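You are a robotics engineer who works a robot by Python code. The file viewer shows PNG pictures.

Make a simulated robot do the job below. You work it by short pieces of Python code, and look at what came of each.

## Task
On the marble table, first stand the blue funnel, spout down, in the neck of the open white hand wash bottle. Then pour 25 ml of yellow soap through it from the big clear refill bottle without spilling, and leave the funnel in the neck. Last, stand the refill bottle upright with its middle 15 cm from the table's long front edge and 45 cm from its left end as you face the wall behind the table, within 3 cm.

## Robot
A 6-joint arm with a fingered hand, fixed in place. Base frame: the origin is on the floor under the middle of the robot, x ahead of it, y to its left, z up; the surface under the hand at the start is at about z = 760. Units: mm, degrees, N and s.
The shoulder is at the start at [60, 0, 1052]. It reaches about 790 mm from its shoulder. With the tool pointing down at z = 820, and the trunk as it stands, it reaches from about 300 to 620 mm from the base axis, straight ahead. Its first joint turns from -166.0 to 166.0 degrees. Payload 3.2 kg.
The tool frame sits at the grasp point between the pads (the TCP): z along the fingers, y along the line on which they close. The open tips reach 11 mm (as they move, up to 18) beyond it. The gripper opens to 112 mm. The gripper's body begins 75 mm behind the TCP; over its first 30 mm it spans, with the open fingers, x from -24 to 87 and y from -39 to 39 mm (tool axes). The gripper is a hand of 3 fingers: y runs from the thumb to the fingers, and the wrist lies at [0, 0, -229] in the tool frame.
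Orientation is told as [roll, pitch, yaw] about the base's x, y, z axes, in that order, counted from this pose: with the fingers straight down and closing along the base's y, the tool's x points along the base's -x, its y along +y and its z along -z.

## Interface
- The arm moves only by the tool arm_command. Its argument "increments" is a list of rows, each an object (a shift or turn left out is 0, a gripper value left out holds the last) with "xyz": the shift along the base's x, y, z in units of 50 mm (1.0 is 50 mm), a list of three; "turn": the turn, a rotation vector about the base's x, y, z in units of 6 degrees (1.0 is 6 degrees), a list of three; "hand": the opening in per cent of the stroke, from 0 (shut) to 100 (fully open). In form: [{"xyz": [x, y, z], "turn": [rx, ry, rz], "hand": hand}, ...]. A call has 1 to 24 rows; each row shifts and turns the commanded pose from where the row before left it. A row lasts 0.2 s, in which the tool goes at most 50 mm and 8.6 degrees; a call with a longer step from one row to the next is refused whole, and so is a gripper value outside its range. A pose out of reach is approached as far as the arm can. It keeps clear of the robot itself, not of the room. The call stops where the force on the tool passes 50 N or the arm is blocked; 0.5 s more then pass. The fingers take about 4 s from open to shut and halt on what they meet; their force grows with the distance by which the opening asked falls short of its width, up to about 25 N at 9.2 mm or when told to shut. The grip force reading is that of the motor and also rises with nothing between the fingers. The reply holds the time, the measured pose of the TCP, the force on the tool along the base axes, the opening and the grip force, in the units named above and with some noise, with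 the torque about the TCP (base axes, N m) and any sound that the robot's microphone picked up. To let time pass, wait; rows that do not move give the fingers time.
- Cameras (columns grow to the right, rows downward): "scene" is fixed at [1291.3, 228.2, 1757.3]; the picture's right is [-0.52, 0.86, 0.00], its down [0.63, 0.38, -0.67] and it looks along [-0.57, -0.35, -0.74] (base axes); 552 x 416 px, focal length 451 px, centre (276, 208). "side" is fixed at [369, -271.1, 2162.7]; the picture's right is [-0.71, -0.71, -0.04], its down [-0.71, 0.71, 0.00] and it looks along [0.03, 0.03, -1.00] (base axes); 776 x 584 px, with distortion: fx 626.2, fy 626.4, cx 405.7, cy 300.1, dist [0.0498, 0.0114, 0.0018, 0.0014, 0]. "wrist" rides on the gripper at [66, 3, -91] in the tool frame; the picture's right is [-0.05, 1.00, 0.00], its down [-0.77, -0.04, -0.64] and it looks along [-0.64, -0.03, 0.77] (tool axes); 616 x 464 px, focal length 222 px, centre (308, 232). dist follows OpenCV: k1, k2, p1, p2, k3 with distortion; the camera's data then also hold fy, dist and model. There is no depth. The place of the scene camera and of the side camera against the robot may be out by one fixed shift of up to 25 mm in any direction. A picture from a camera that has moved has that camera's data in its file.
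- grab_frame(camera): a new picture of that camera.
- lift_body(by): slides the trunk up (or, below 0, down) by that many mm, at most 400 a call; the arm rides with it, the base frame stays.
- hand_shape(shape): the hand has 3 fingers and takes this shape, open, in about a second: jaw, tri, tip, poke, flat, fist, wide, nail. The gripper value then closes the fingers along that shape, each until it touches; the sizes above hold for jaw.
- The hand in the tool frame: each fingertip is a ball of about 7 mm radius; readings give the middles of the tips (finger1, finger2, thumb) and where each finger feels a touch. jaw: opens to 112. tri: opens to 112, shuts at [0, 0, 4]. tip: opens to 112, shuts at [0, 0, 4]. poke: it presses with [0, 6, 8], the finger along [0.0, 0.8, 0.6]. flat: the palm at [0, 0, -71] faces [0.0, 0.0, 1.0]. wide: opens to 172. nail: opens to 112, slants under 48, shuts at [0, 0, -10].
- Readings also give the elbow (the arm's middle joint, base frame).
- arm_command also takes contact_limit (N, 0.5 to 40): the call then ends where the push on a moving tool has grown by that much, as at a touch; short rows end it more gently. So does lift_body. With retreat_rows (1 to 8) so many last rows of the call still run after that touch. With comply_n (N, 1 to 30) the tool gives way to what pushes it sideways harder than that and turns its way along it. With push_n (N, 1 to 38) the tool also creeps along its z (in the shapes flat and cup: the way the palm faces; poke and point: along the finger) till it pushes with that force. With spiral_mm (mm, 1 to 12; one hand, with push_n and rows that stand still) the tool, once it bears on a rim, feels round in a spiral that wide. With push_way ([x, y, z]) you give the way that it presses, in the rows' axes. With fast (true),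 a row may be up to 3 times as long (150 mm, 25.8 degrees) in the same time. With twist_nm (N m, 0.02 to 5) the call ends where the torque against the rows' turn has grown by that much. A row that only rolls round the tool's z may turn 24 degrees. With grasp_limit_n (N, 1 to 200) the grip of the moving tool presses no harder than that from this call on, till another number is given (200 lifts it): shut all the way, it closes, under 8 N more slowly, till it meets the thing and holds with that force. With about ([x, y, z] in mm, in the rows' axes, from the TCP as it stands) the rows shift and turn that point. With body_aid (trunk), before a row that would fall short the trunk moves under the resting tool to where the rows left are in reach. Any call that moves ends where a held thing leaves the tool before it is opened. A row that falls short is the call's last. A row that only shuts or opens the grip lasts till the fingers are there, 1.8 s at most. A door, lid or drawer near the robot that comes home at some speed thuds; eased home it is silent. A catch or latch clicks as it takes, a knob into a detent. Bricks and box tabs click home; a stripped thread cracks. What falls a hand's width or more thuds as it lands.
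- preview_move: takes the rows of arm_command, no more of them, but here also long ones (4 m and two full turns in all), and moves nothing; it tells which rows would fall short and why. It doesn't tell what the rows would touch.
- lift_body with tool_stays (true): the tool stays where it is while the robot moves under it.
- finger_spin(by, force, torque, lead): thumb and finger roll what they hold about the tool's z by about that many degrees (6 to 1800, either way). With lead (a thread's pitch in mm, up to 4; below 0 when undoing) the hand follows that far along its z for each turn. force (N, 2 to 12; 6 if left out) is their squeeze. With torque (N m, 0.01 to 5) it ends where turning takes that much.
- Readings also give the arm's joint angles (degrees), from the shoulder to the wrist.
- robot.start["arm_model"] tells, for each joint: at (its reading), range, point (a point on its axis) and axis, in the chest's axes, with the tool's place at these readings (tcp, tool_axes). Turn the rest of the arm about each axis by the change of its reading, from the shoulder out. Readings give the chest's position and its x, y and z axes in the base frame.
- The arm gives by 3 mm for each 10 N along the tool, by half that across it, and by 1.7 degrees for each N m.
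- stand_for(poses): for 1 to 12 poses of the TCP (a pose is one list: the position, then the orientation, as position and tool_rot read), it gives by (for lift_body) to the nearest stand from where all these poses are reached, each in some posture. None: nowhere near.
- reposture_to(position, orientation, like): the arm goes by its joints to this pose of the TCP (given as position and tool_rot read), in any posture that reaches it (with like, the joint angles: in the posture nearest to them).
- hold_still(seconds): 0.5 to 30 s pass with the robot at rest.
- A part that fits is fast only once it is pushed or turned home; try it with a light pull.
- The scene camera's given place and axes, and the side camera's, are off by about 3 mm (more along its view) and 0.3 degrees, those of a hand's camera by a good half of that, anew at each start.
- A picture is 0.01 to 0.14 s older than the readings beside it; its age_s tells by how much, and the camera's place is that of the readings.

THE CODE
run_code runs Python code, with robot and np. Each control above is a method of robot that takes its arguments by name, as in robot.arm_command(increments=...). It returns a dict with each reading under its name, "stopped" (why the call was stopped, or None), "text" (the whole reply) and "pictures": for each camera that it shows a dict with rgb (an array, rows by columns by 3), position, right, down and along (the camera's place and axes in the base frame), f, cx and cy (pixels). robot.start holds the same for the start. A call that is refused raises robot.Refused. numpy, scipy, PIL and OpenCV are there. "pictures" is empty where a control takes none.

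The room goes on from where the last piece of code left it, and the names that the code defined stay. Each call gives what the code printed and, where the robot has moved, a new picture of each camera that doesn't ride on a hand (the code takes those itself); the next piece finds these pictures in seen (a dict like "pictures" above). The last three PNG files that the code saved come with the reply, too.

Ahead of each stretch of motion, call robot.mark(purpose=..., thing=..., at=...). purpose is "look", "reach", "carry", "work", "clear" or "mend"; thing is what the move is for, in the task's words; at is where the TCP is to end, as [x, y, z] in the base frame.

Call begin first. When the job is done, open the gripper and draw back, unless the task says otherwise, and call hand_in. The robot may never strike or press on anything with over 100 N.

Request:
begin()

```text
The code runs in /workdir/runs/start0.
time_s: 0.0
position: [241.4, -241.1, 1162.2]
tool_rot: [0.0, 0.0, 0.1]
wrist_force: [0.6, 0.9, -0.3]
wrist_torque: [0.01, -0.04, -0.02]
opening: 111.8
grip_force: 0.0
shape: jaw
fingertips: [[10.1, 62.0, 4.5], [-8.6, 61.4, 4.8], [0.1, -63.3, 4.0]]
joint angles: [52.9, 1.5, 0.0, 86.4, -143.3, -112.4, 73.8]
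elbow: [85.1, -32.8, 1346.9]
trunk travel left (down, up): [-535.0, 55.0]
chest position: [0.1, -0.7, 1052.6]
chest axes: [[1.0, 0.0002, 0.0001], [-0.0002, 1.0, 0.0], [-0.0001, 0.0, 1.0]]
at 0 s; pictures: scene, side
```

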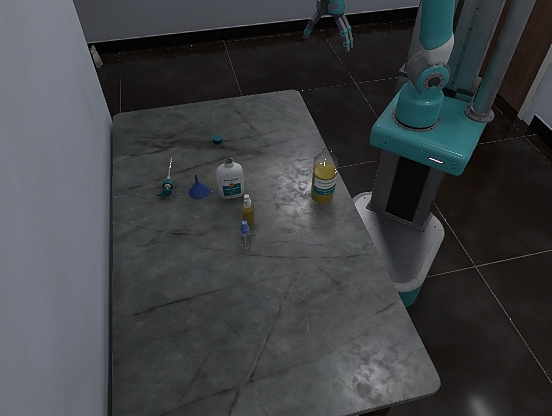

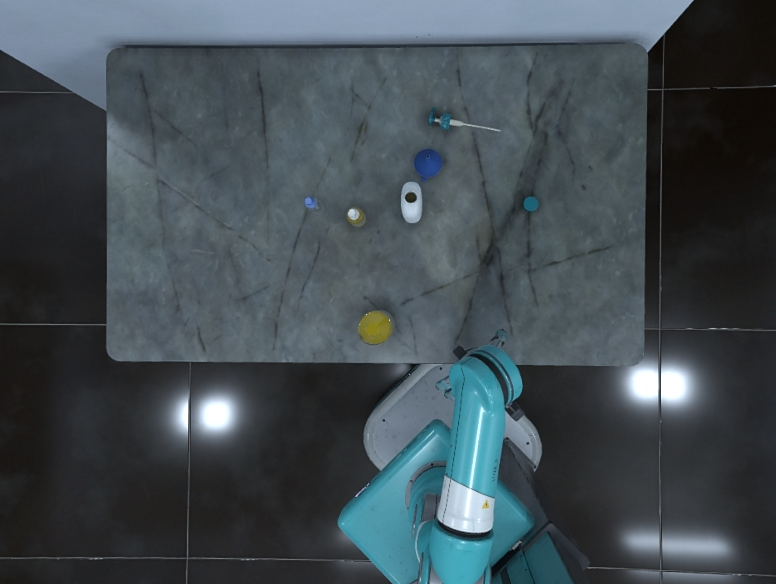

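```python
import json
s=robot.start
for k,v in s.items():
    if k!='pictures': print(k,':',v)
for c,p in s['pictures'].items():
    print(c,{k:v for k,v in p.items() if k!='rgb'})
from PIL import Image
import cv2
def zoom(rgb,x0,y0,x1,y1,k,name):
    im=Image.fromarray(np.asarray(rgb).astype(np.uint8)[y0:y1,x0:x1]).resize(((x1-x0)*k,(y1-y0)*k),Image.BICUBIC); im.save(name)
w=robot.grab_frame(camera='wrist')
print(w.keys(), {k:v for k,v in w['pictures']['wrist'].items() if k!='rgb'})
Image.fromarray(w['pictures']['wrist']['rgb']).save('w.png')
zoom(s['pictures']['scene']['rgb'],140,120,360,270,5,'a.png')
zoom(s['pictures']['side']['rgb'],290,90,550,370,4,'b.png')
```

```text
stopped : None
text : time_s: 0.0
position: [241.4, -241.1, 1162.2]
tool_rot: [0.0, 0.0, 0.1]
wrist_force: [0.6, 0.9, -0.3]
wrist_torque: [0.01, -0.04, -0.02]
opening: 111.8
grip_force: 0.0
shape: jaw
fingertips: [[10.1, 62.0, 4.5], [-8.6, 61.4, 4.8], [0.1, -63.3, 4.0]]
joint angles: [52.9, 1.5, 0.0, 86.4, -143.3, -112.4, 73.8]
elbow: [85.1, -32.8, 1346.9]
trunk travel left (down, up): [-535.0, 55.0]
chest position: [0.1, -0.7, 1052.6]
chest axes: [[1.0, 0.0002, 0.0001], [-0.0002, 1.0, 0.0], [-0.0001, 0.0, 1.0]]
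time_s : 0.0
position : [241.4, -241.1, 1162.2]
tool_rot : [0.0, 0.0, 0.1]
wrist_force : [0.6, 0.9, -0.3]
wrist_torque : [0.01, -0.04, -0.02]
opening : 111.8
grip_force : 0.0
shape : jaw
fingertips : [[10.1, 62.0, 4.5], [-8.6, 61.4, 4.8], [0.1, -63.3, 4.0]]
joint angles : [52.9, 1.5, 0.0, 86.4, -143.3, -112.4, 73.8]
elbow : [85.1, -32.8, 1346.9]
trunk travel left (down, up) : [-535.0, 55.0]
chest position : [0.1, -0.7, 1052.6]
chest axes : [[1.0, 0.0002, 0.0001], [-0.0002, 1.0, 0.0], [-0.0001, 0.0, 1.0]]
arm_model : {'at': [52.94, 1.54, 0.0, 86.38, -143.26, -112.42, 73.79], 'range': [[-164.0, 164.0], [-84.0, 118.0], [0.0, 0.0], [2.0, 147.0], [-164.0, 164.0], [-164.0, 164.0], [-172.0, 172.0]], 'point': [[60.0, 0.0, -152.2], [60.1, 0.0, 0.1], [61.5, -1.9, 88.8], [85.3, -33.4, 294.8], [134.9, -99.1, 331.7], [241.9, -240.7, 338.2], [241.9, -240.8, 268.2]], 'axis': [[-0.0001, 0.0, -1.0], [0.798, 0.6027, 0.0], [0.0, 0.0, 0.0], [0.798, 0.6027, 0.0], [0.6023, -0.7974, 0.0362], [-0.2412, -0.8321, -0.4995], [-0.0002, -0.0008, -1.0]], 'slides': [False, False, False, False, False, False, False], 'tcp': [241.8, -240.9, 109.4], 'tool_axes': [[-1.0, -0.0007, 0.0002], [-0.0007, 1.0, -0.0008], [-0.0002, -0.0008, -1.0]]}
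scene {'position': array([1291.3,  228.2, 1757.3]), 'right': array([-0.5184,  0.8552,  0.    ]), 'down': array([ 0.6333,  0.3839, -0.672 ]), 'along': array([-0.5746, -0.3483, -0.7406]), 'f': 451.3, 'cx': 276.0, 'cy': 208.0, 'age_s': 0.023}
wrist {'position': array([ 174.5, -237.2, 1251.7]), 'right': array([ 4.770e-02,  9.989e-01, -8.000e-04]), 'down': array([ 0.7705, -0.0363,  0.6365]), 'along': array([ 0.6357, -0.031 , -0.7713]), 'f': 221.6, 'cx': 308.0, 'cy': 232.0, 'age_s': 0.031}
side {'position': array([ 369. , -271.1, 2162.7]), 'right': array([-0.7064, -0.7067, -0.0403]), 'down': array([-0.7073,  0.7069,  0.0024]), 'along': array([ 0.0268,  0.0302, -0.9992]), 'f': 626.2, 'cx': 405.7, 'cy': 300.1, 'fy': 626.4, 'dist': array([0.0498, 0.0114, 0.0018, 0.0014, 0.    ]), 'model': 'radial', 'age_s': 0.032}
dict_keys(['stopped', 'text', 'taken', 'pictures']) {'position': array([ 174.5, -237.2, 1251.7]), 'right': array([ 4.770e-02,  9.989e-01, -8.000e-04]), 'down': array([ 0.7705, -0.0363,  0.6365]), 'along': array([ 0.6357, -0.031 , -0.7713]), 'f': 221.6, 'cx': 308.0, 'cy': 232.0, 'age_s': 0.031}
at 0 s; pictures: w.png, a.png, b.png
```

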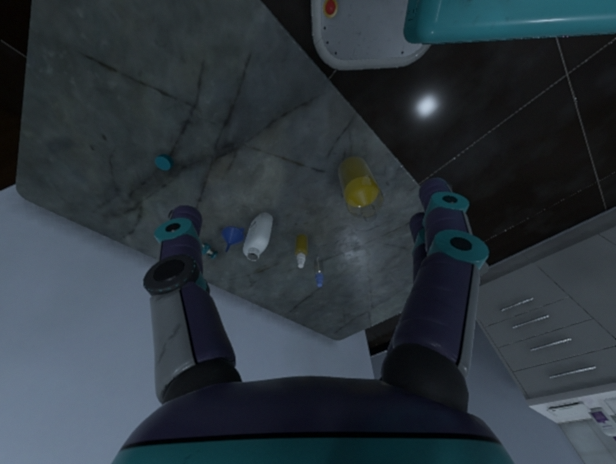

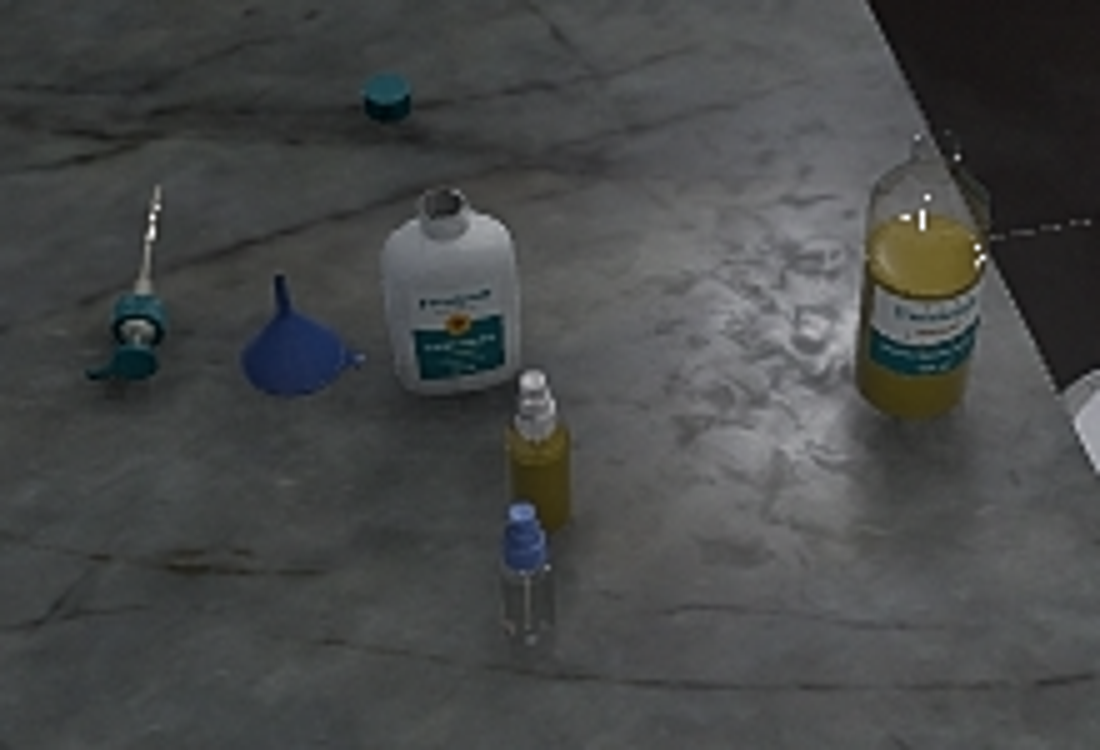

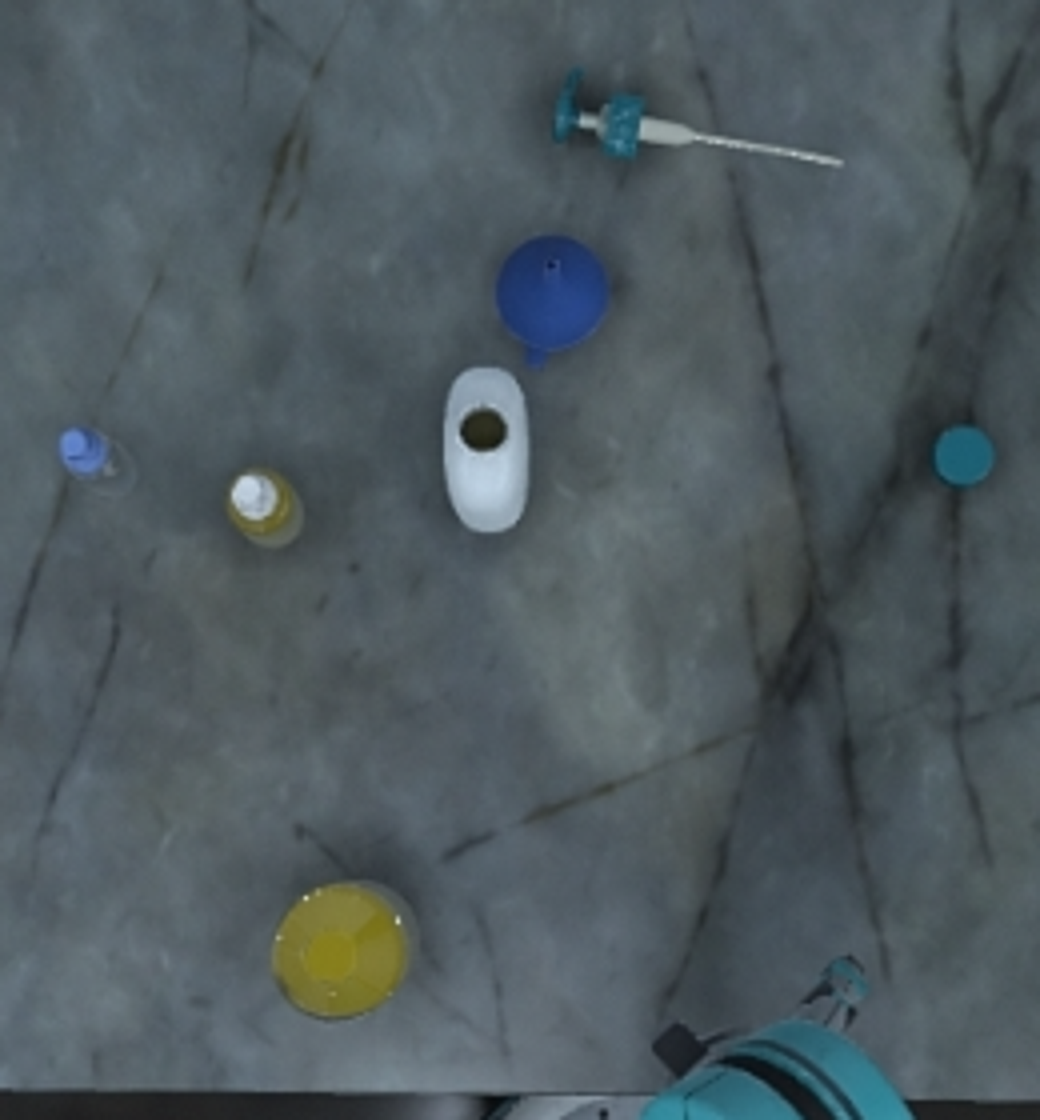

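```python
from scipy.spatial.transform import Rotation as Rot
from scipy.optimize import least_squares
np.set_printoptions(precision=2,suppress=True,linewidth=160)
def grab(c,n=6):
    ims=[]
    for i in range(n):
        p=robot.grab_frame(camera=c)['pictures'][c]; ims.append(p['rgb'].astype(float))
    p=dict(p); p['rgb']=np.mean(ims,0); return p
def KD(p):
    K=np.array([[p['f'],0,p['cx']],[0,p.get('fy',p['f']),p['cy']],[0,0,1.]])
    return K,np.array(p.get('dist',np.zeros(5)),float)
def RC(p): return np.array([p['right'],p['down'],p['along']])
def ray(p,u,v):
    K,D=KD(p); x=cv2.undistortPoints(np.array([[[u,v]]],float),K,D)[0,0]
    d=RC(p).T@np.array([x[0],x[1],1]); return np.array(p['position'],float),d/np.linalg.norm(d)
def proj(p,X):
    X=np.atleast_2d(X).astype(float); K,D=KD(p)
    Xc=(X-p['position'])@RC(p).T
    return cv2.projectPoints(Xc,np.zeros(3),np.zeros(3),K,D)[0][:,0]
def onz(p,u,v,z):
    o,d=ray(p,u,v); return o+d*(z-o[2])/d[2]
def tri(obs):
    A=np.zeros((3,3));b=np.zeros(3)
    for p,u,v in obs:
        o,d=ray(p,u,v);M=np.eye(3)-np.outer(d,d);A+=M;b+=M@o
    X=np.linalg.solve(A,b)
    return X,[np.round(proj(p,X)[0]-[u,v],1) for p,u,v in obs]
from PIL import ImageDraw
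def view(p,x0,y0,x1,y1,k,name,gain=1.,gam=1.,lines=(),pts=(),step=10):
    a=np.clip(255*(np.clip(np.asarray(p['rgb'],float)[y0:y1,x0:x1]*gain,0,255)/255)**gam,0,255).astype(np.uint8)
    im=Image.fromarray(a).resize(((x1-x0)*k,(y1-y0)*k),Image.BICUBIC); d=ImageDraw.Draw(im)
    for x in range(-(-x0//step)*step,x1,step):
        d.line([((x-x0)*k,0),((x-x0)*k,6)],fill='white'); d.text(((x-x0)*k+2,6),str(x),fill='yellow')
    for y in range(-(-y0//step)*step,y1,step):
        d.line([(0,(y-y0)*k),(6,(y-y0)*k)],fill='white'); d.text((8,(y-y0)*k-4),str(y),fill='yellow')
    for L in lines:
        uv=(proj(p,L)-[x0,y0])*k; d.line([tuple(q) for q in uv],fill='red',width=1)
    for X in pts:
        u,v=(proj(p,X)[0]-[x0,y0])*k; d.ellipse([u-2,v-2,u+2,v+2],outline='red')
    if name: im.save(name)
    return im
S0=grab('scene',10);T0=grab('side',10);W0=grab('wrist',10)
view(S0,180,145,260,210,14,'a.png',1.5)
view(T0,390,140,460,230,12,'b.png',1.3)
view(S0,295,135,355,215,14,'c.png',1.5)
```

```text
at 0 s; pictures: a.png, b.png, c.png
```

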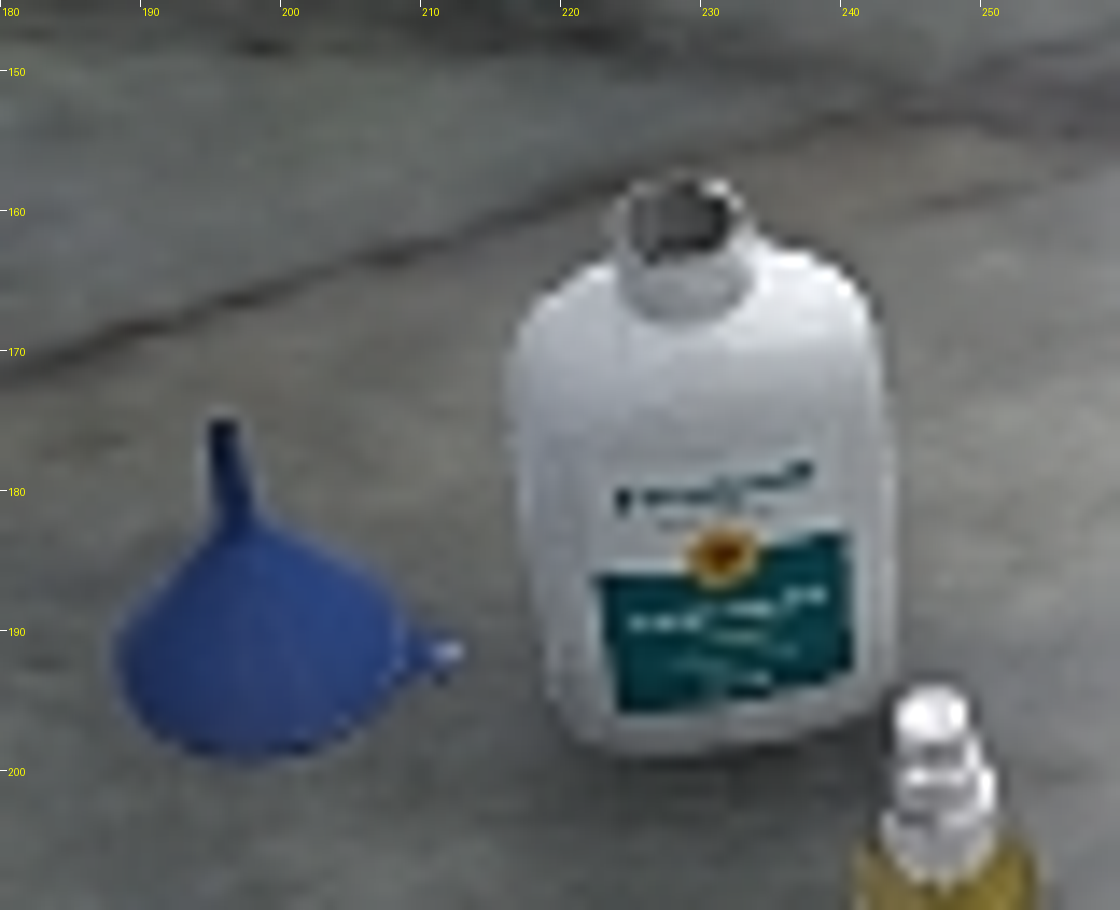

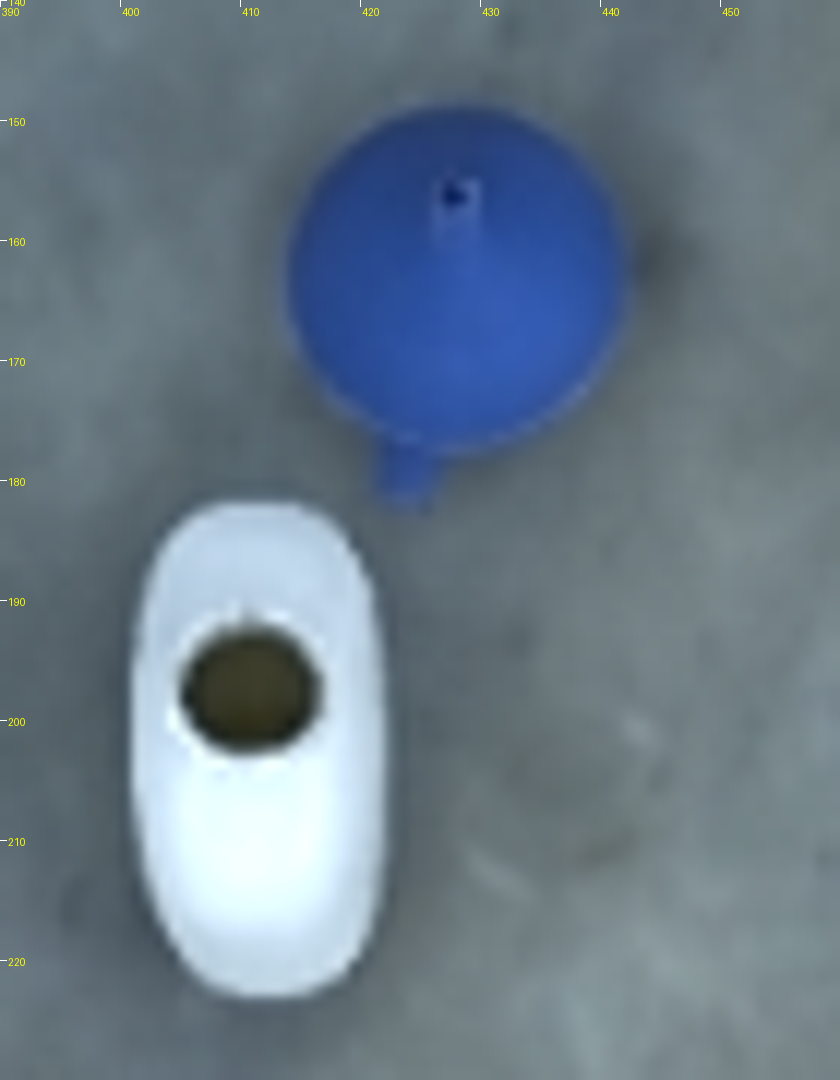

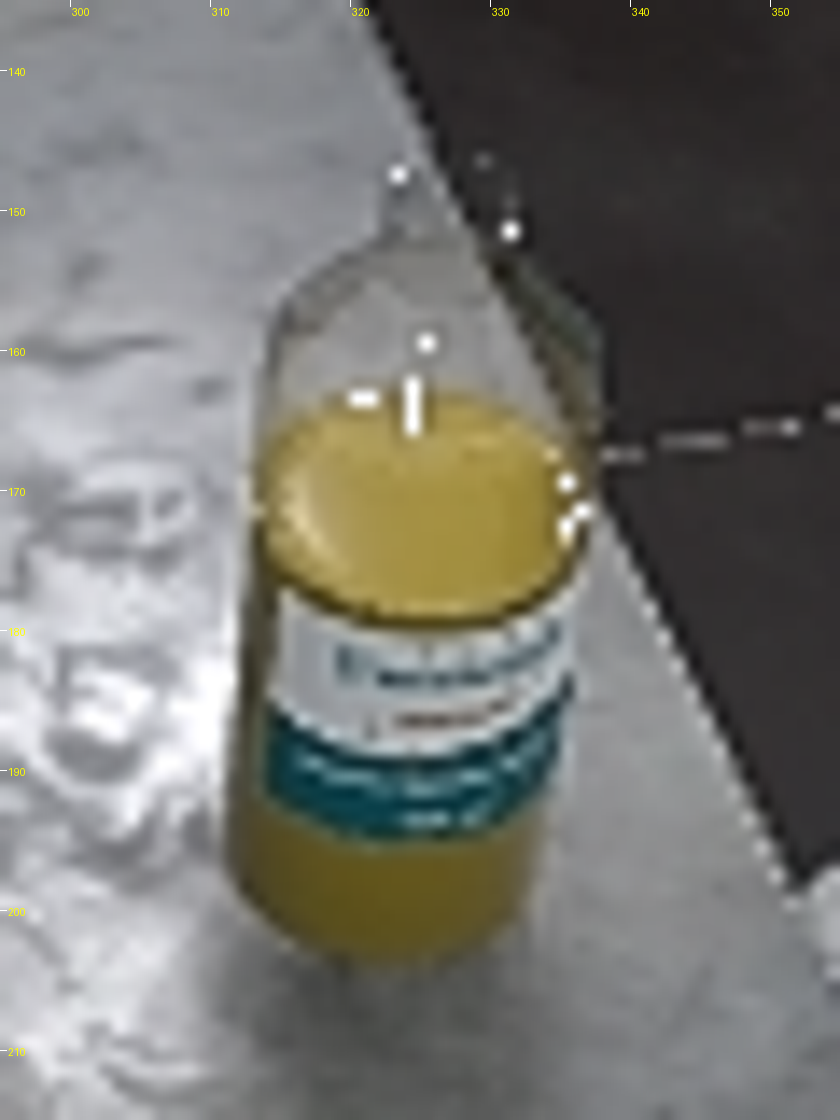

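```python
view(W0,145,145,285,275,8,'a.png',2.0)
view(W0,285,145,395,295,7,'b.png',2.0)
view(T0,350,300,400,355,16,'c.png',1.5)
```

```text
at 0 s; pictures: a.png, b.png, c.png
```

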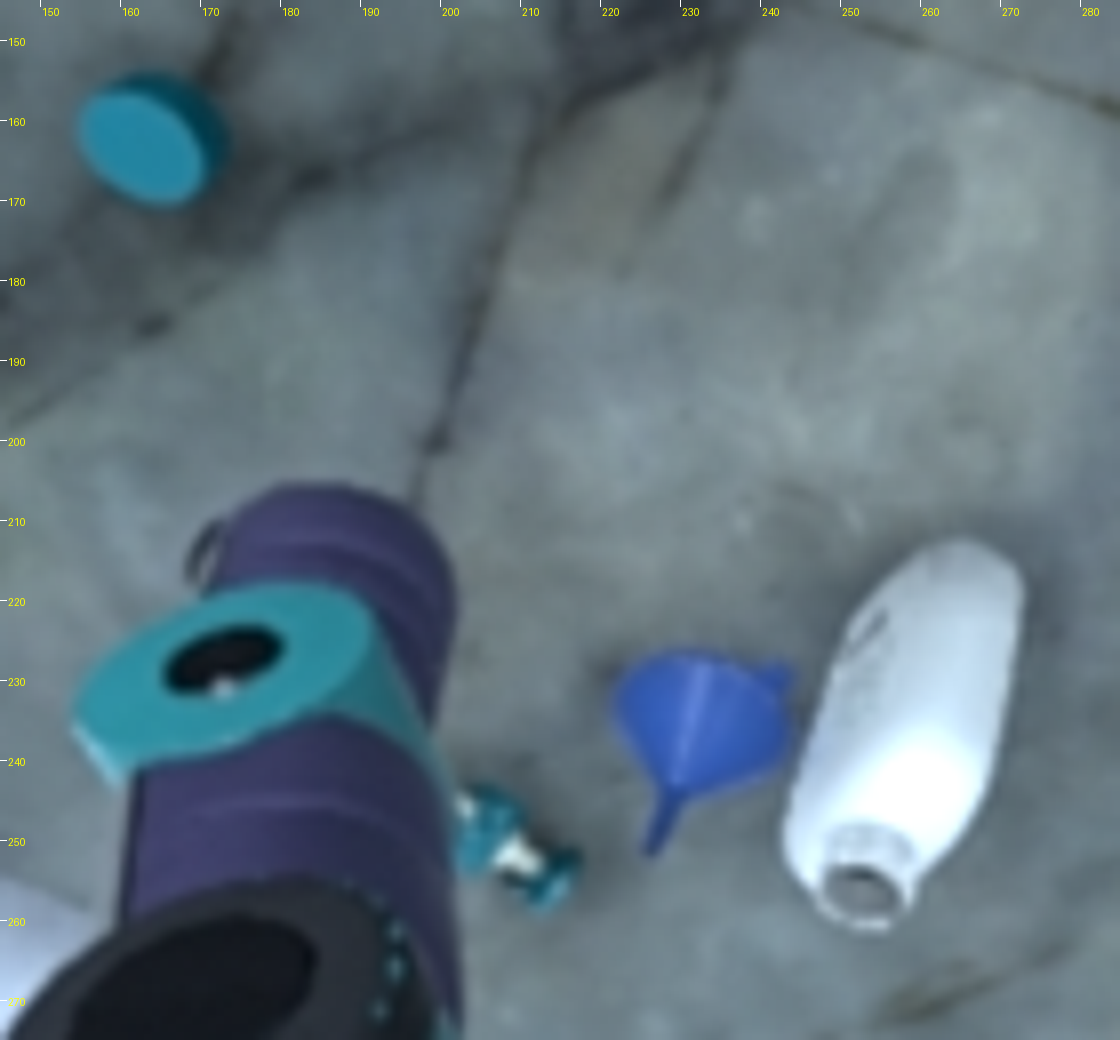

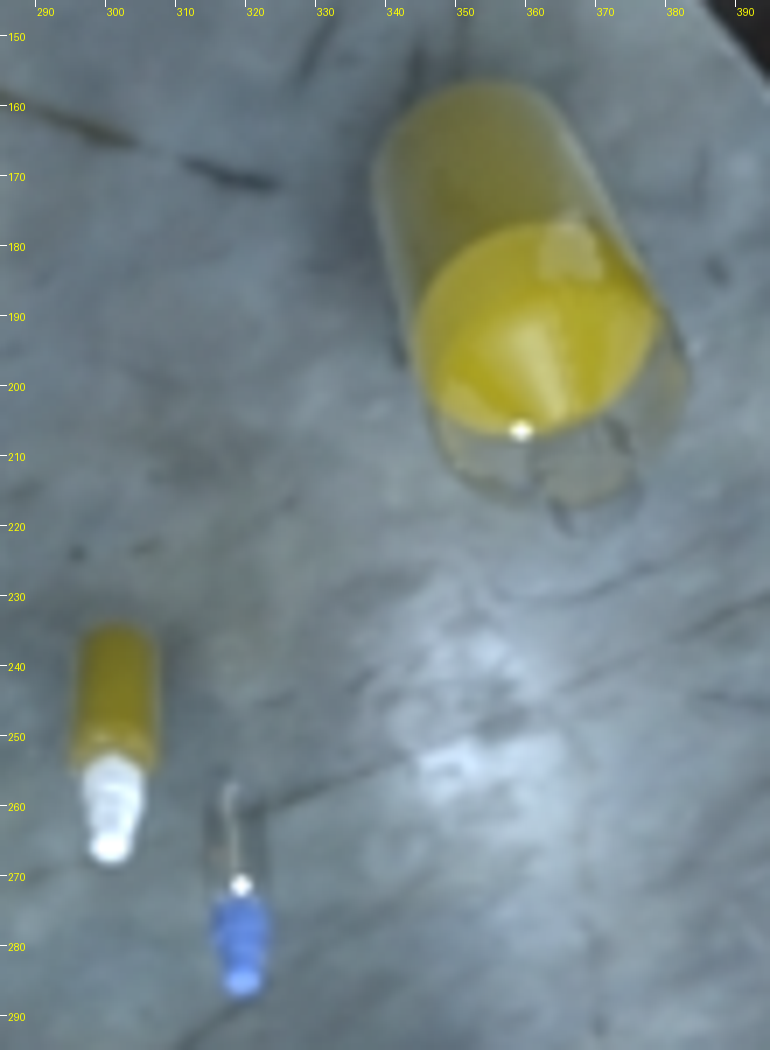

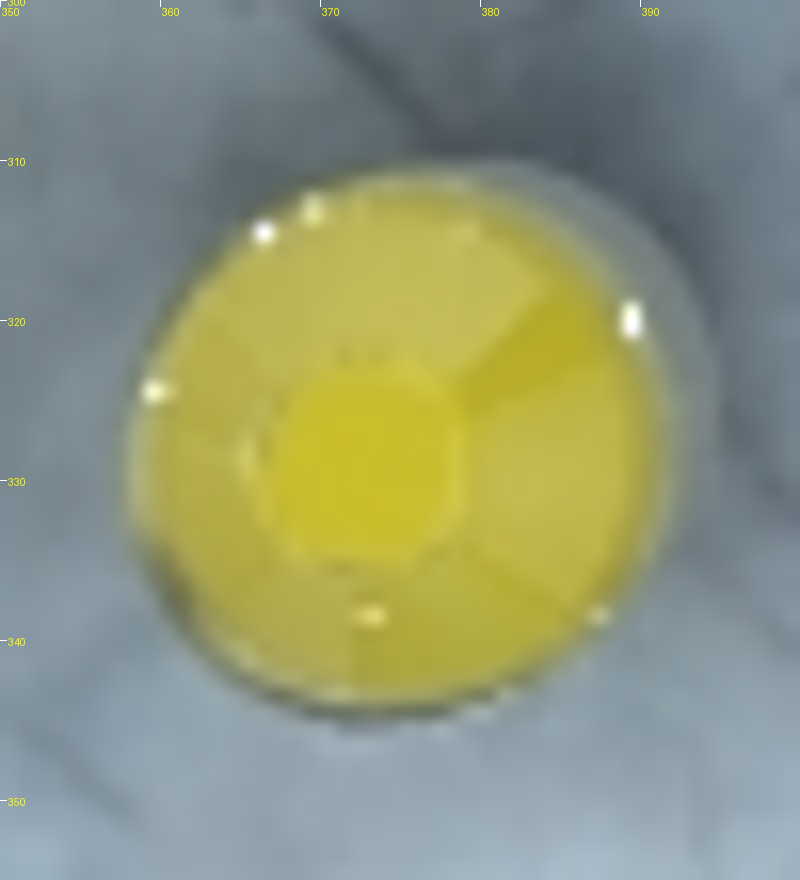

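```python
def Rtool(rpy): return Rot.from_euler('xyz',rpy,degrees=True).as_matrix()@np.diag([-1.,1,-1])
R0=Rtool(s['tool_rot']);tips=[np.array(s['position'])+R0@t for t in s['fingertips']]
print(tips)
view(S0,295,0,365,60,14,'a.png',2.0,pts=tips)
view(T0,425,320,525,410,10,'b.png',1.5,pts=tips)
view(S0,200,125,270,255,8,'c.png',1.5)
```

```text
[array([ 231.19, -179.12, 1157.7 ]), array([ 249.89, -179.69, 1157.4 ]), array([ 241.41, -304.4 , 1158.2 ])]
at 0 s; pictures: a.png, b.png, c.png
```

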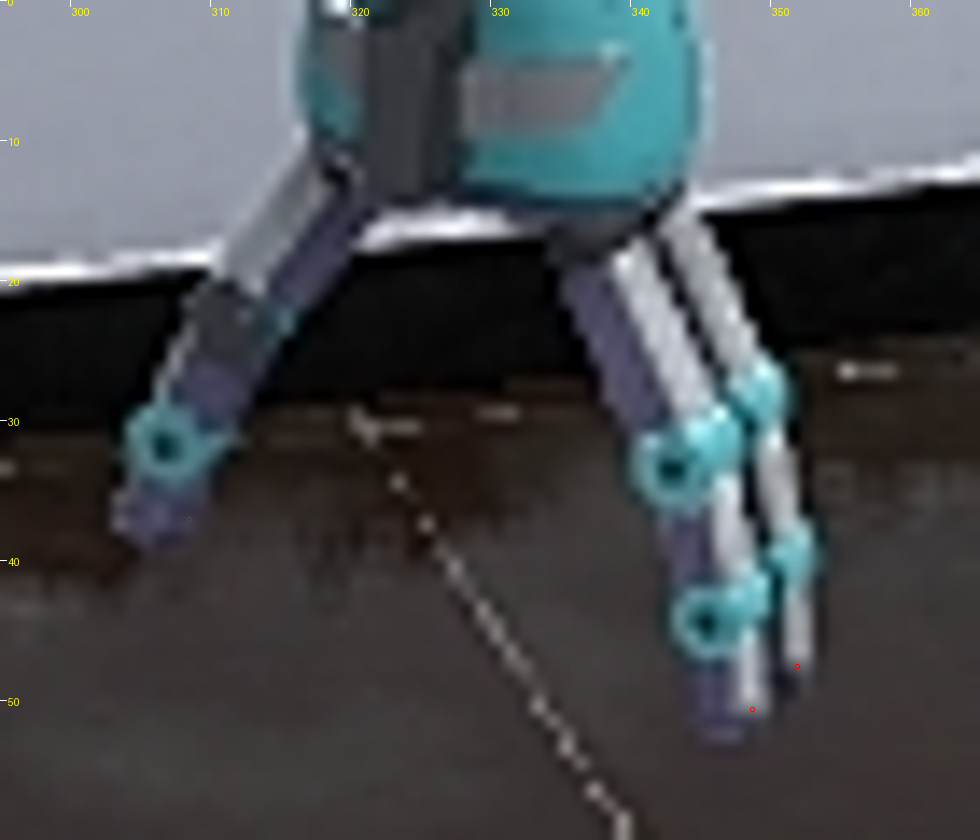

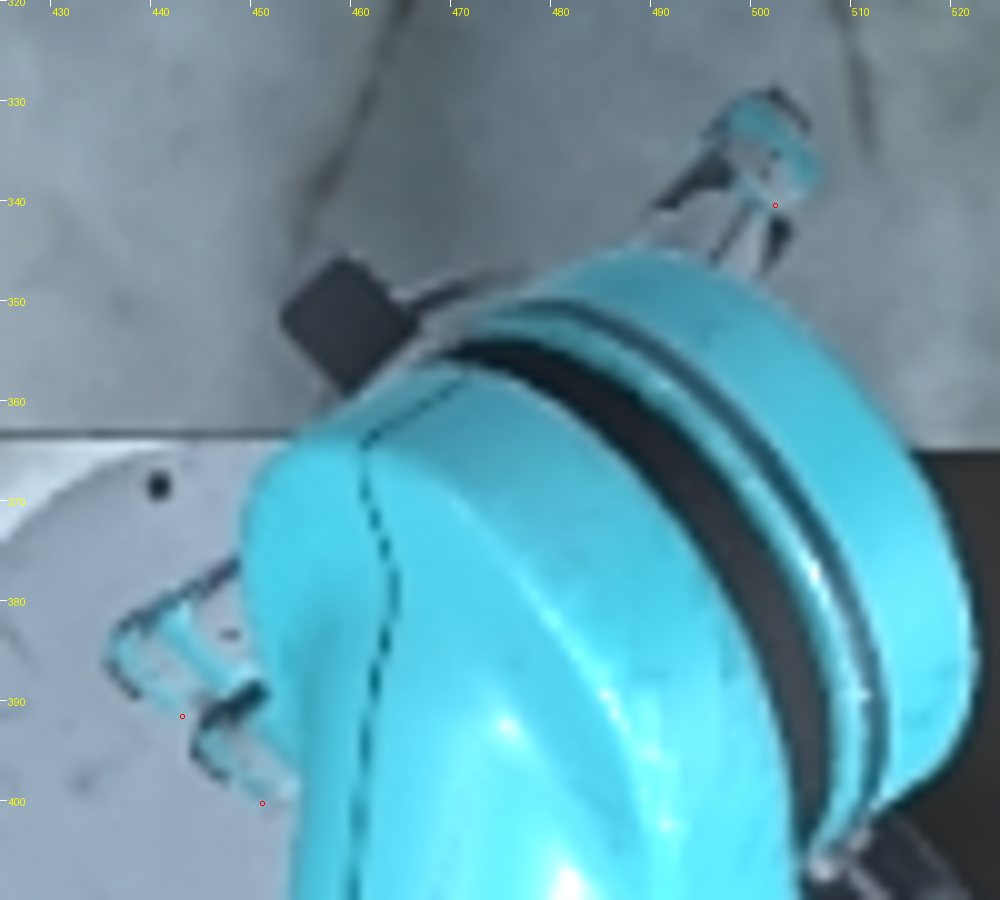

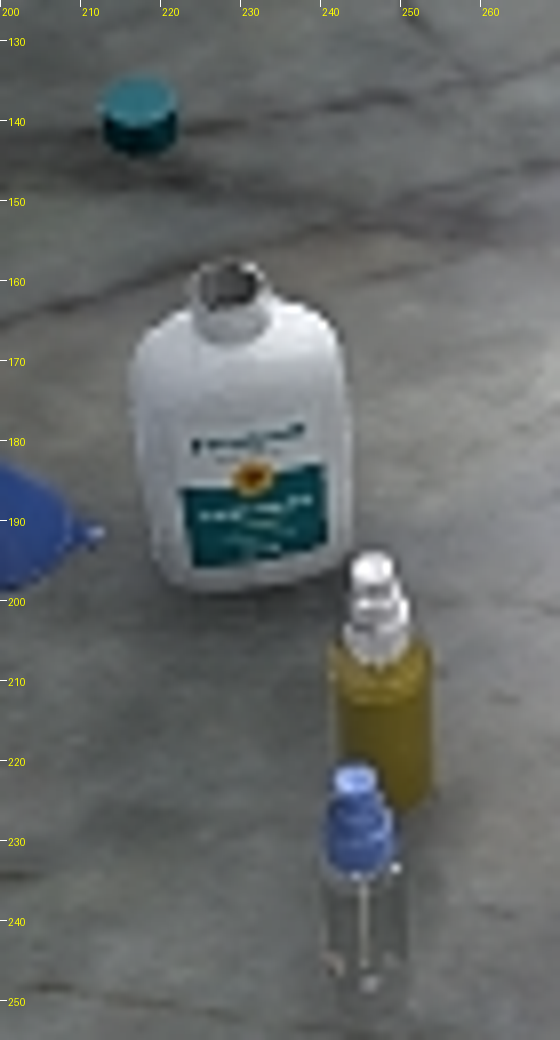

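```python
view(T0,295,185,375,235,12,'a.png',1.0)
feat={'cap':[(217.4,137.7),(531,204),(162.6,163.4)],
'neck':[(228.6,160.6),(410.8,197.3),(252.8,257.0)],
'spout':[(195.9,175.4),(427.8,156.2),(226.3,251.3)],
'wspray':[(246.5,195.8),(353,213.4),(300.7,266.2)],
'bspray':[(244.4,222.2),(308.6,200.7),(319.5,285.3)]}
for k,v in feat.items():
    print(k,tri([(S0,*v[0]),(T0,*v[1])]),tri([(S0,*v[0]),(T0,*v[1]),(W0,*v[2])]))
ex=np.array([-1,-1,0])/2**.5; ey=np.array([1,-1,0])/2**.5
def rect(p,z,u0=-700,u1=700,v0=150,v1=1050,mm=1.25):
    U,V=np.meshgrid(np.arange(u0,u1,mm),np.arange(v1,v0,-mm))
    X=U[...,None]*ex+V[...,None]*ey+np.array([0,0,z])
    uv=proj(p,X.reshape(-1,3)).reshape(U.shape+(2,)).astype(np.float32)-0.5
    return cv2.remap(p['rgb'].astype(np.float32),uv[...,0],uv[...,1],cv2.INTER_CUBIC)
rs=[rect(p,760) for p in (S0,T0,W0)]
Image.fromarray(np.clip(np.vstack(rs[:2])*1.7,0,255).astype(np.uint8)).save('b.png')
Image.fromarray(np.clip(rs[2]*2.2,0,255).astype(np.uint8)).save('c.png')
```

```text
cap (array([ 360.52, -570.56,  780.09]), [array([-0.3, -0. ]), array([-0.1,  0.5])]) (array([ 357.66, -572.08,  774.8 ]), [array([-0. ,  0.6]), array([0.9, 1.2]), array([-0.4,  1.3])])
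neck (array([ 541.31, -385.33,  900.09]), [array([-0.5, -0. ]), array([-0.2,  0.7])]) (array([ 539.9 , -385.13,  895.72]), [array([-0.1,  0.9]), array([0.3, 1.6]), array([-1.2,  1.1])])
spout (array([ 586.26, -478.09,  833.08]), [array([-0.5, -0. ]), array([-0.1,  0.7])]) (array([ 584.59, -478.91,  827.58]), [array([-0.1,  0.9]), array([0.7, 1.6]), array([-0.8,  1.1])])
wspray (array([ 607.33, -281.03,  871.1 ]), [array([-0.3,  0. ]), array([-0.1,  0.4])]) (array([ 606.41, -279.98,  868.26]), [array([0.3, 0.7]), array([0. , 1.2]), array([-1.2,  0.8])])
bspray (array([ 690.38, -233.52,  872.95]), [array([-0.8, -0. ]), array([-0.2,  1. ])]) (array([ 689.12, -232.67,  868.67]), [array([-0.2,  0.9]), array([0.3, 2. ]), array([-1.,  1.])])
at 0 s; pictures: a.png, b.png, c.png
```

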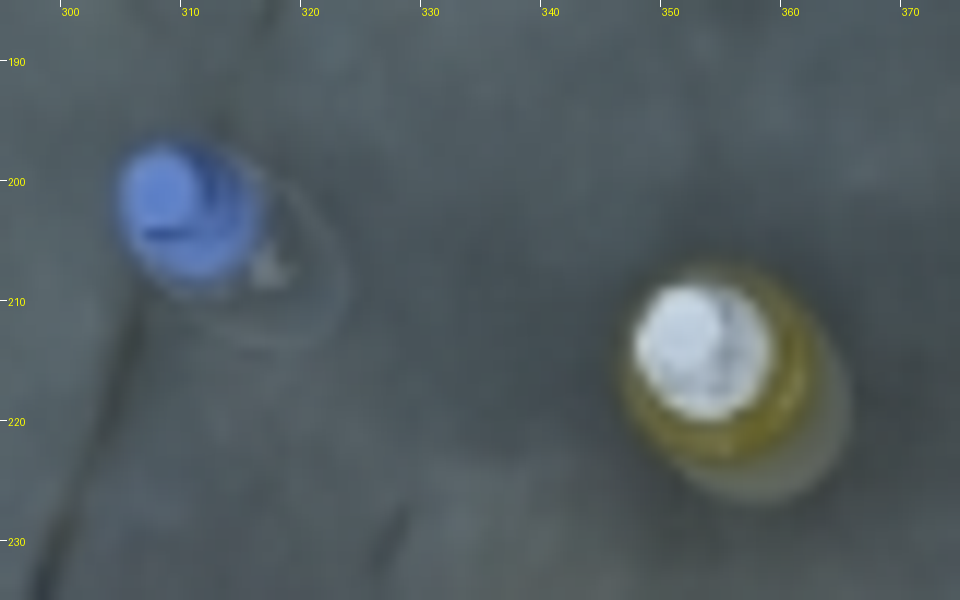

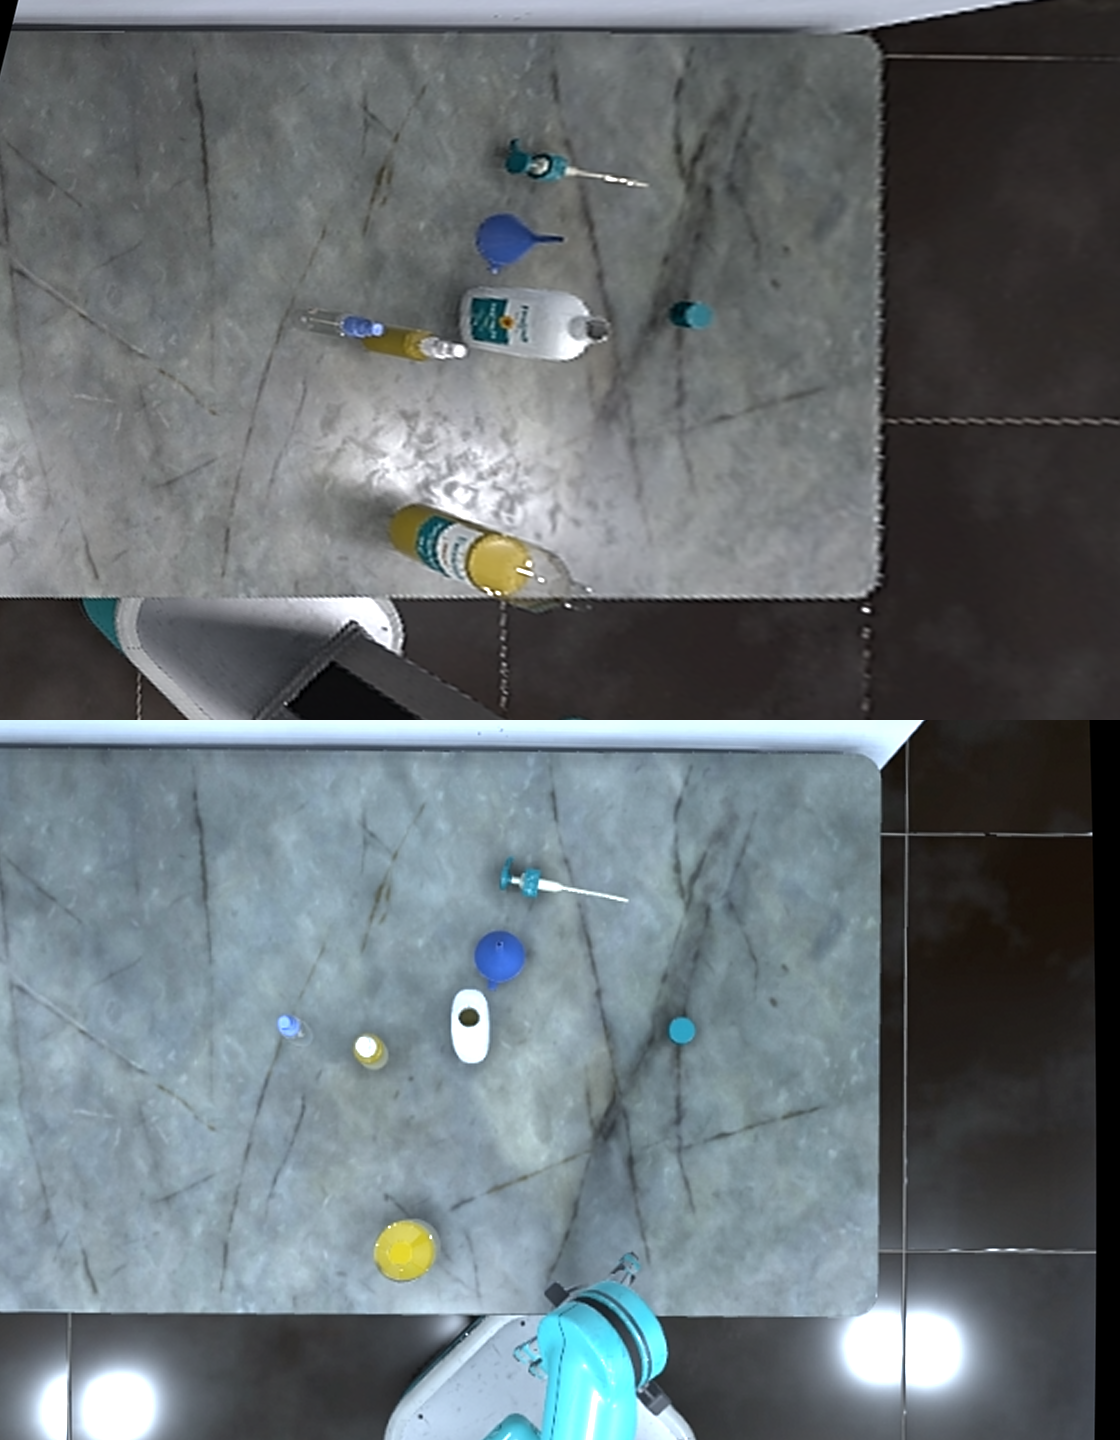

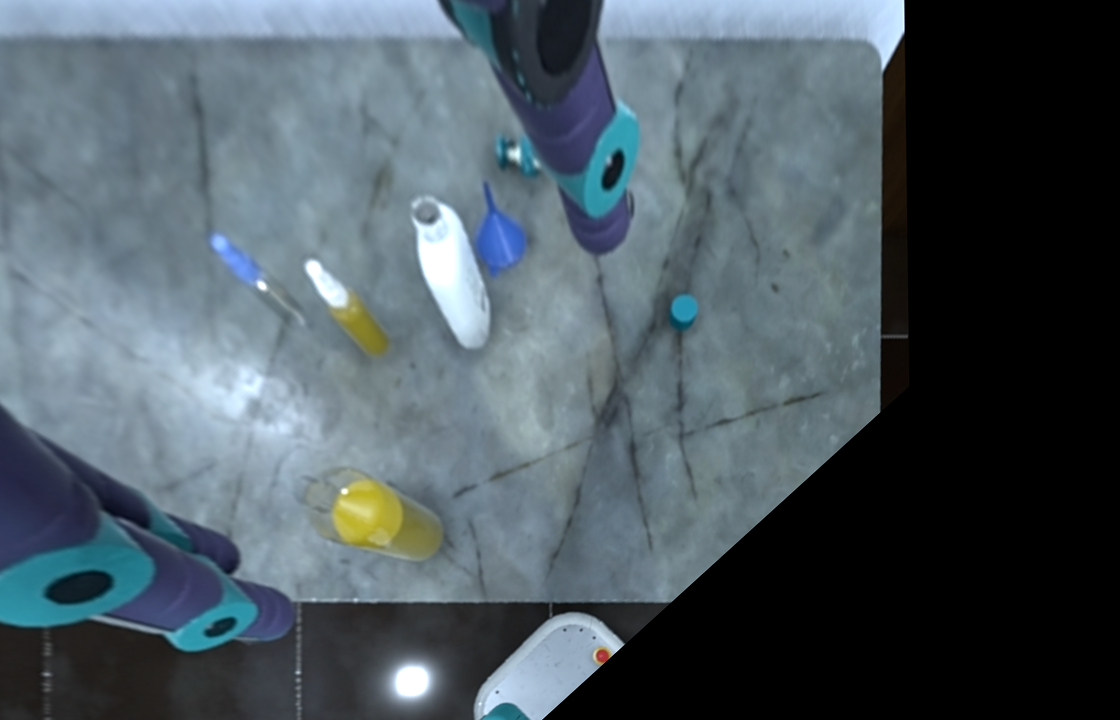

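```python
def tb(u,v,z): return u*ex+v*ey+np.array([0,0,z])
TB=np.array([ex,ey,[0,0,1.]]).T   # table->base
def bt(X): return np.asarray(X)@TB
def hp(im):
    g=np.log(im.mean(2)+5).astype(np.float32); return cv2.GaussianBlur(g,(0,0),1.8)-cv2.GaussianBlur(g,(0,0),9)
H=[hp(np.clip(r,0,255)) for r in rs]
def match(A,B,x,y,h=32,sr=14):
    t=A[y-h:y+h,x-h:x+h]; b=B[y-h-sr:y+h+sr,x-h-sr:x+h+sr]
    r=cv2.matchTemplate(b,t,cv2.TM_CCOEFF_NORMED); j,i=np.unravel_index(r.argmax(),r.shape)
    if min(i,j)==0 or max(i,j)==2*sr: return None,0
    dx=0.5*(r[j,i-1]-r[j,i+1])/(r[j,i-1]-2*r[j,i]+r[j,i+1]);dy=0.5*(r[j-1,i]-r[j+1,i])/(r[j-1,i]-2*r[j,i]+r[j+1,i])
    return np.array([i-sr+dx,j-sr+dy]),r.max()
def rp(x,y): return tb(-700+x*1.25,1050-y*1.25,760)
tabobs=[]
for y in range(80,560,40):
  for x in range(50,845,40):
    d0,c0=match(H[1],H[0],x,y); d2,c2=match(H[1],H[2],x,y)
    o={1:proj(T0,rp(x,y))[0]}
    if c0>0.85:o[0]=proj(S0,rp(x+d0[0],y+d0[1]))[0]
    if c2>0.85:o[2]=proj(W0,rp(x+d2[0],y+d2[1]))[0]
    if len(o)>1: tabobs.append(o)
print(len(tabobs),sum(0 in o for o in tabobs),sum(2 in o for o in tabobs))
feat['wspray'][1]=(351.8,212.4);feat['bspray'][1]=(308.4,200.8);feat['cap'][1]=(531.1,203.8)
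def adj(p,dt,dr):
    q=dict(p);M=Rot.from_rotvec(np.radians(dr)).as_matrix();q['position']=p['position']+dt
    for k in('right','down','along'):q[k]=M@p[k]
    return q
tipobs={0:[(350.5,47.3),(346.7,50.5),(306,36.2)],1:[(449.8,393.5),(441.5,385.0),(500.5,335.2)]}
def cams(x): return [adj(S0,x[0:3]+x[3:6],x[6:9]),adj(T0,x[0:3]+x[9:12],x[12:15]),adj(W0,x[15:18],x[18:21])]
def res(x):
    C=cams(x);r=[x[0:3]/15,x[3:6]/3,x[6:9]/.25,x[9:12]/3,x[12:15]/.25,x[15:18]/1.7,x[18:21]/.2,[(x[21]-760)/6]]
    for o in tabobs:
        X=onz(C[1],*o[1],x[21])
        for k in o:
            if k!=1:r.append((proj(C[k],X)[0]-o[k])/.4)
    for k,v in feat.items():
        X,_=tri([(C[i],*v[i]) for i in range(3)])
        for i in range(3): r.append((proj(C[i],X)[0]-v[i])/.3)
    for k in tipobs: r.append(((proj(C[k],np.array(tips))-tipobs[k])/1.0).ravel())
    return np.concatenate(r)
x0=np.zeros(22);x0[21]=760
sol=least_squares(res,x0,loss='soft_l1');xc=sol.x;print(xc,sol.cost,len(sol.fun));print(np.sqrt(np.diag(np.linalg.inv(sol.jac.T@sol.jac))))
S,T,W=cams(xc)
for k,v in feat.items():
    X,e=tri([(c,*v[i]) for i,c in enumerate((S,T,W))]);print(k,X,bt(X),e)
print(sol.fun[-12:])
```

```text
188 155 132
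[ -8.64   3.82  -6.74   0.24  -1.11  -3.55  -0.08   0.19   0.01  -0.55   1.3    2.8    0.03   0.03   0.21   0.67   0.12   0.94   0.2    0.24  -0.02 760.36] 33.93745834854309 638
[3.45 3.06 4.92 2.81 2.8  3.81 0.05 0.04 0.13 2.83 2.83 3.75 0.08 0.08 0.13 1.04 0.9  1.43 0.05 0.05 0.13 2.23]
cap [ 352.13 -565.64  777.49] [150.97 648.96 777.49] [array([-0.1,  0. ]), array([0.1, 0.1]), array([0. , 0.1])]
neck [ 532.82 -379.81  896.96] [-108.19  645.33  896.96] [array([0., 0.]), array([-0.2,  0. ]), array([-0.1, -0.1])]
spout [ 577.2  -472.73  829.14] [-73.88 742.41 829.14] [array([-0. ,  0.2]), array([0.3, 0.2]), array([-0. ,  0.2])]
wspray [ 600.42 -275.15  869.61] [-230.    619.12  869.61] [array([0.1, 0.1]), array([ 0.2, -0.1]), array([0. , 0.1])]
bspray [ 681.25 -228.12  869.51] [-320.41  643.02  869.51] [array([-0.1,  0.1]), array([ 0.2, -0. ]), array([0.1, 0. ])]
[-0.46 -0.41  0.08 -0.51  0.27  0.17 -0.59  0.41 -0.33  0.22  0.34 -1.12]
at 0 s; pictures: none, as the robot has not moved
```

```python
ZT=760.3
def circ(c,r,axis=(0,0,1),n=60):
    a=np.array(axis,float);a/=np.linalg.norm(a);e1=np.cross(a,[1,0.1,0.03]);e1/=np.linalg.norm(e1);e2=np.cross(a,e1)
    t=np.linspace(0,2*np.pi,n);return np.array(c)+r*(np.cos(t)[:,None]*e1+np.sin(t)[:,None]*e2)
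def body(c,prof,axis=(0,0,1)):
    a=np.array(axis,float);a/=np.linalg.norm(a)
    return [circ(np.array(c)+a*h,r,a) for h,r in prof]
def hcat(ims,name):
    Hh=max(i.height for i in ims);o=Image.new('RGB',(sum(i.width for i in ims),Hh));x=0
    for i in ims:o.paste(i,(x,0));x+=i.width
    o.save(name)
print('fun base',bt(onz(T,428.1,163.3,ZT+1)),'r',np.linalg.norm(onz(T,413.8,163.3,ZT)-onz(T,442.4,163.3,ZT))/2,'tab',bt(onz(T,423.5,182.6,ZT)))
X,e=tri([(S,325.0,171.2),(T,374.6,327.8),(W,361.5,192)]);print('liq',X,bt(X),e)
X2,e=tri([(S,327.5,147.5),(T,372.5,329.0),(W,370,216.5)]);print('mouth',X2,bt(X2),e)
FC=np.array([577.3,-472.8,ZT]); RB=np.array([X[0],X[1],ZT])
Lf=body(FC,[(0,32),(38,5),(69,3.2)])+body([532.8,-379.8,ZT],[(136.7,11.5),(136.7,13),(122,13)])
Lr=body(RB,[(0,34),(X[2]-ZT,33),(140,35),(163,14),(178,14)])
hcat([view(S,183,150,240,205,10,None,1.5,lines=Lf),view(W,215,215,270,270,10,None,2,lines=Lf)],'a.png')
hcat([view(S,300,138,345,210,11,None,1.5,lines=Lr),view(W,332,152,390,226,11,None,2,lines=Lr)],'b.png')
# table edges
def edge(p,P0,dirn,L=25):
    t=np.arange(-L,L,0.25);uv=(proj(p,P0+t[:,None]*dirn)-.5).astype(np.float32)
    g=cv2.remap(p['rgb'].mean(2).astype(np.float32),uv[None,:,0],uv[None,:,1],cv2.INTER_CUBIC)[0]
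    from scipy.ndimage import gaussian_filter1d
    d=np.abs(gaussian_filter1d(g,4,order=1));return P0+t[d.argmax()]*dirn
print('front',[bt(edge(T,tb(u,295,ZT),ey))[:2] for u in(-750,-600,-400,-200,200,350)])
print('front S',[bt(edge(S,tb(u,295,ZT),ey))[:2] for u in(-750,-650,-150,200,350)])
print('left',[bt(edge(T,tb(-800,v,ZT),ex))[:2] for v in(350,500,650,800)])
print('left S',[bt(edge(S,tb(-800,v,ZT),ex))[:2] for v in(340,380)])
print('right',[bt(edge(T,tb(400,v,ZT),ex))[:2] for v in(350,500,650,800)])
print('back',[bt(edge(W,tb(u,1000,ZT),ey))[:2] for u in(-600,-400,-200,200,300)])
for n,uv in dict(pumphead=(431,120),pumpnoz=(434,108),collarfront=(445,129),tube=(500,130.5)).items(): print(n,bt(onz(T,*uv,ZT+12)))
for uv in [(401,200),(422,203),(411,181.7)]: print(bt(onz(T,*uv,ZT+100)))
print(bt(onz(T,412,223,ZT+10)))
```

```text
fun base [-74.1  742.47 761.3 ] r 31.80821440967626 tab [-84.13 699.91 760.3 ]
liq [ 397.53 -140.54  863.3 ] [-181.72  380.47  863.3 ] [array([0.2, 0.2]), array([0.6, 0. ]), array([0.1, 0.5])]
mouth [ 395.89 -142.92  948.98] [-178.88  380.99  948.98] [array([-0.2,  0.2]), array([0.2, 0.7]), array([-0.1,  0.5])]
front [array([-750.  ,  298.25]), array([-600.,  297.]), array([-400.,  297.]), array([-200.,  297.]), array([200., 296.]), array([350.  , 298.75])]
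front S [array([-750.  ,  298.25]), array([-650.  ,  298.75]), array([-150.  ,  296.75]), array([200., 296.]), array([350. , 296.5])]
left [array([-798.5,  350. ]), array([-797.75,  500.  ]), array([-797.75,  650.  ]), array([-796.75,  800.  ])]
left S [array([-799.,  340.]), array([-804.25,  380.  ])]
right [array([399.25, 350.  ]), array([399.25, 500.  ]), array([399.5, 650. ]), array([400.5, 800. ])]
back [array([-600.,  996.]), array([-400.  ,  998.25]), array([-200.,  998.]), array([200.  , 995.25]), array([300., 995.])]
pumphead [-68.16 834.99 772.3 ]
pumpnoz [-61.72 861.13 772.3 ]
collarfront [-37.27 815.02 772.3 ]
tube [ 82.94 810.51 772.3 ]
[-129.31  645.73  860.3 ]
[-85.76 639.4  860.3 ]
[-108.74  683.47  860.3 ]
[-109.06  608.86  770.3 ]
at 0 s; pictures: a.png, b.png
```

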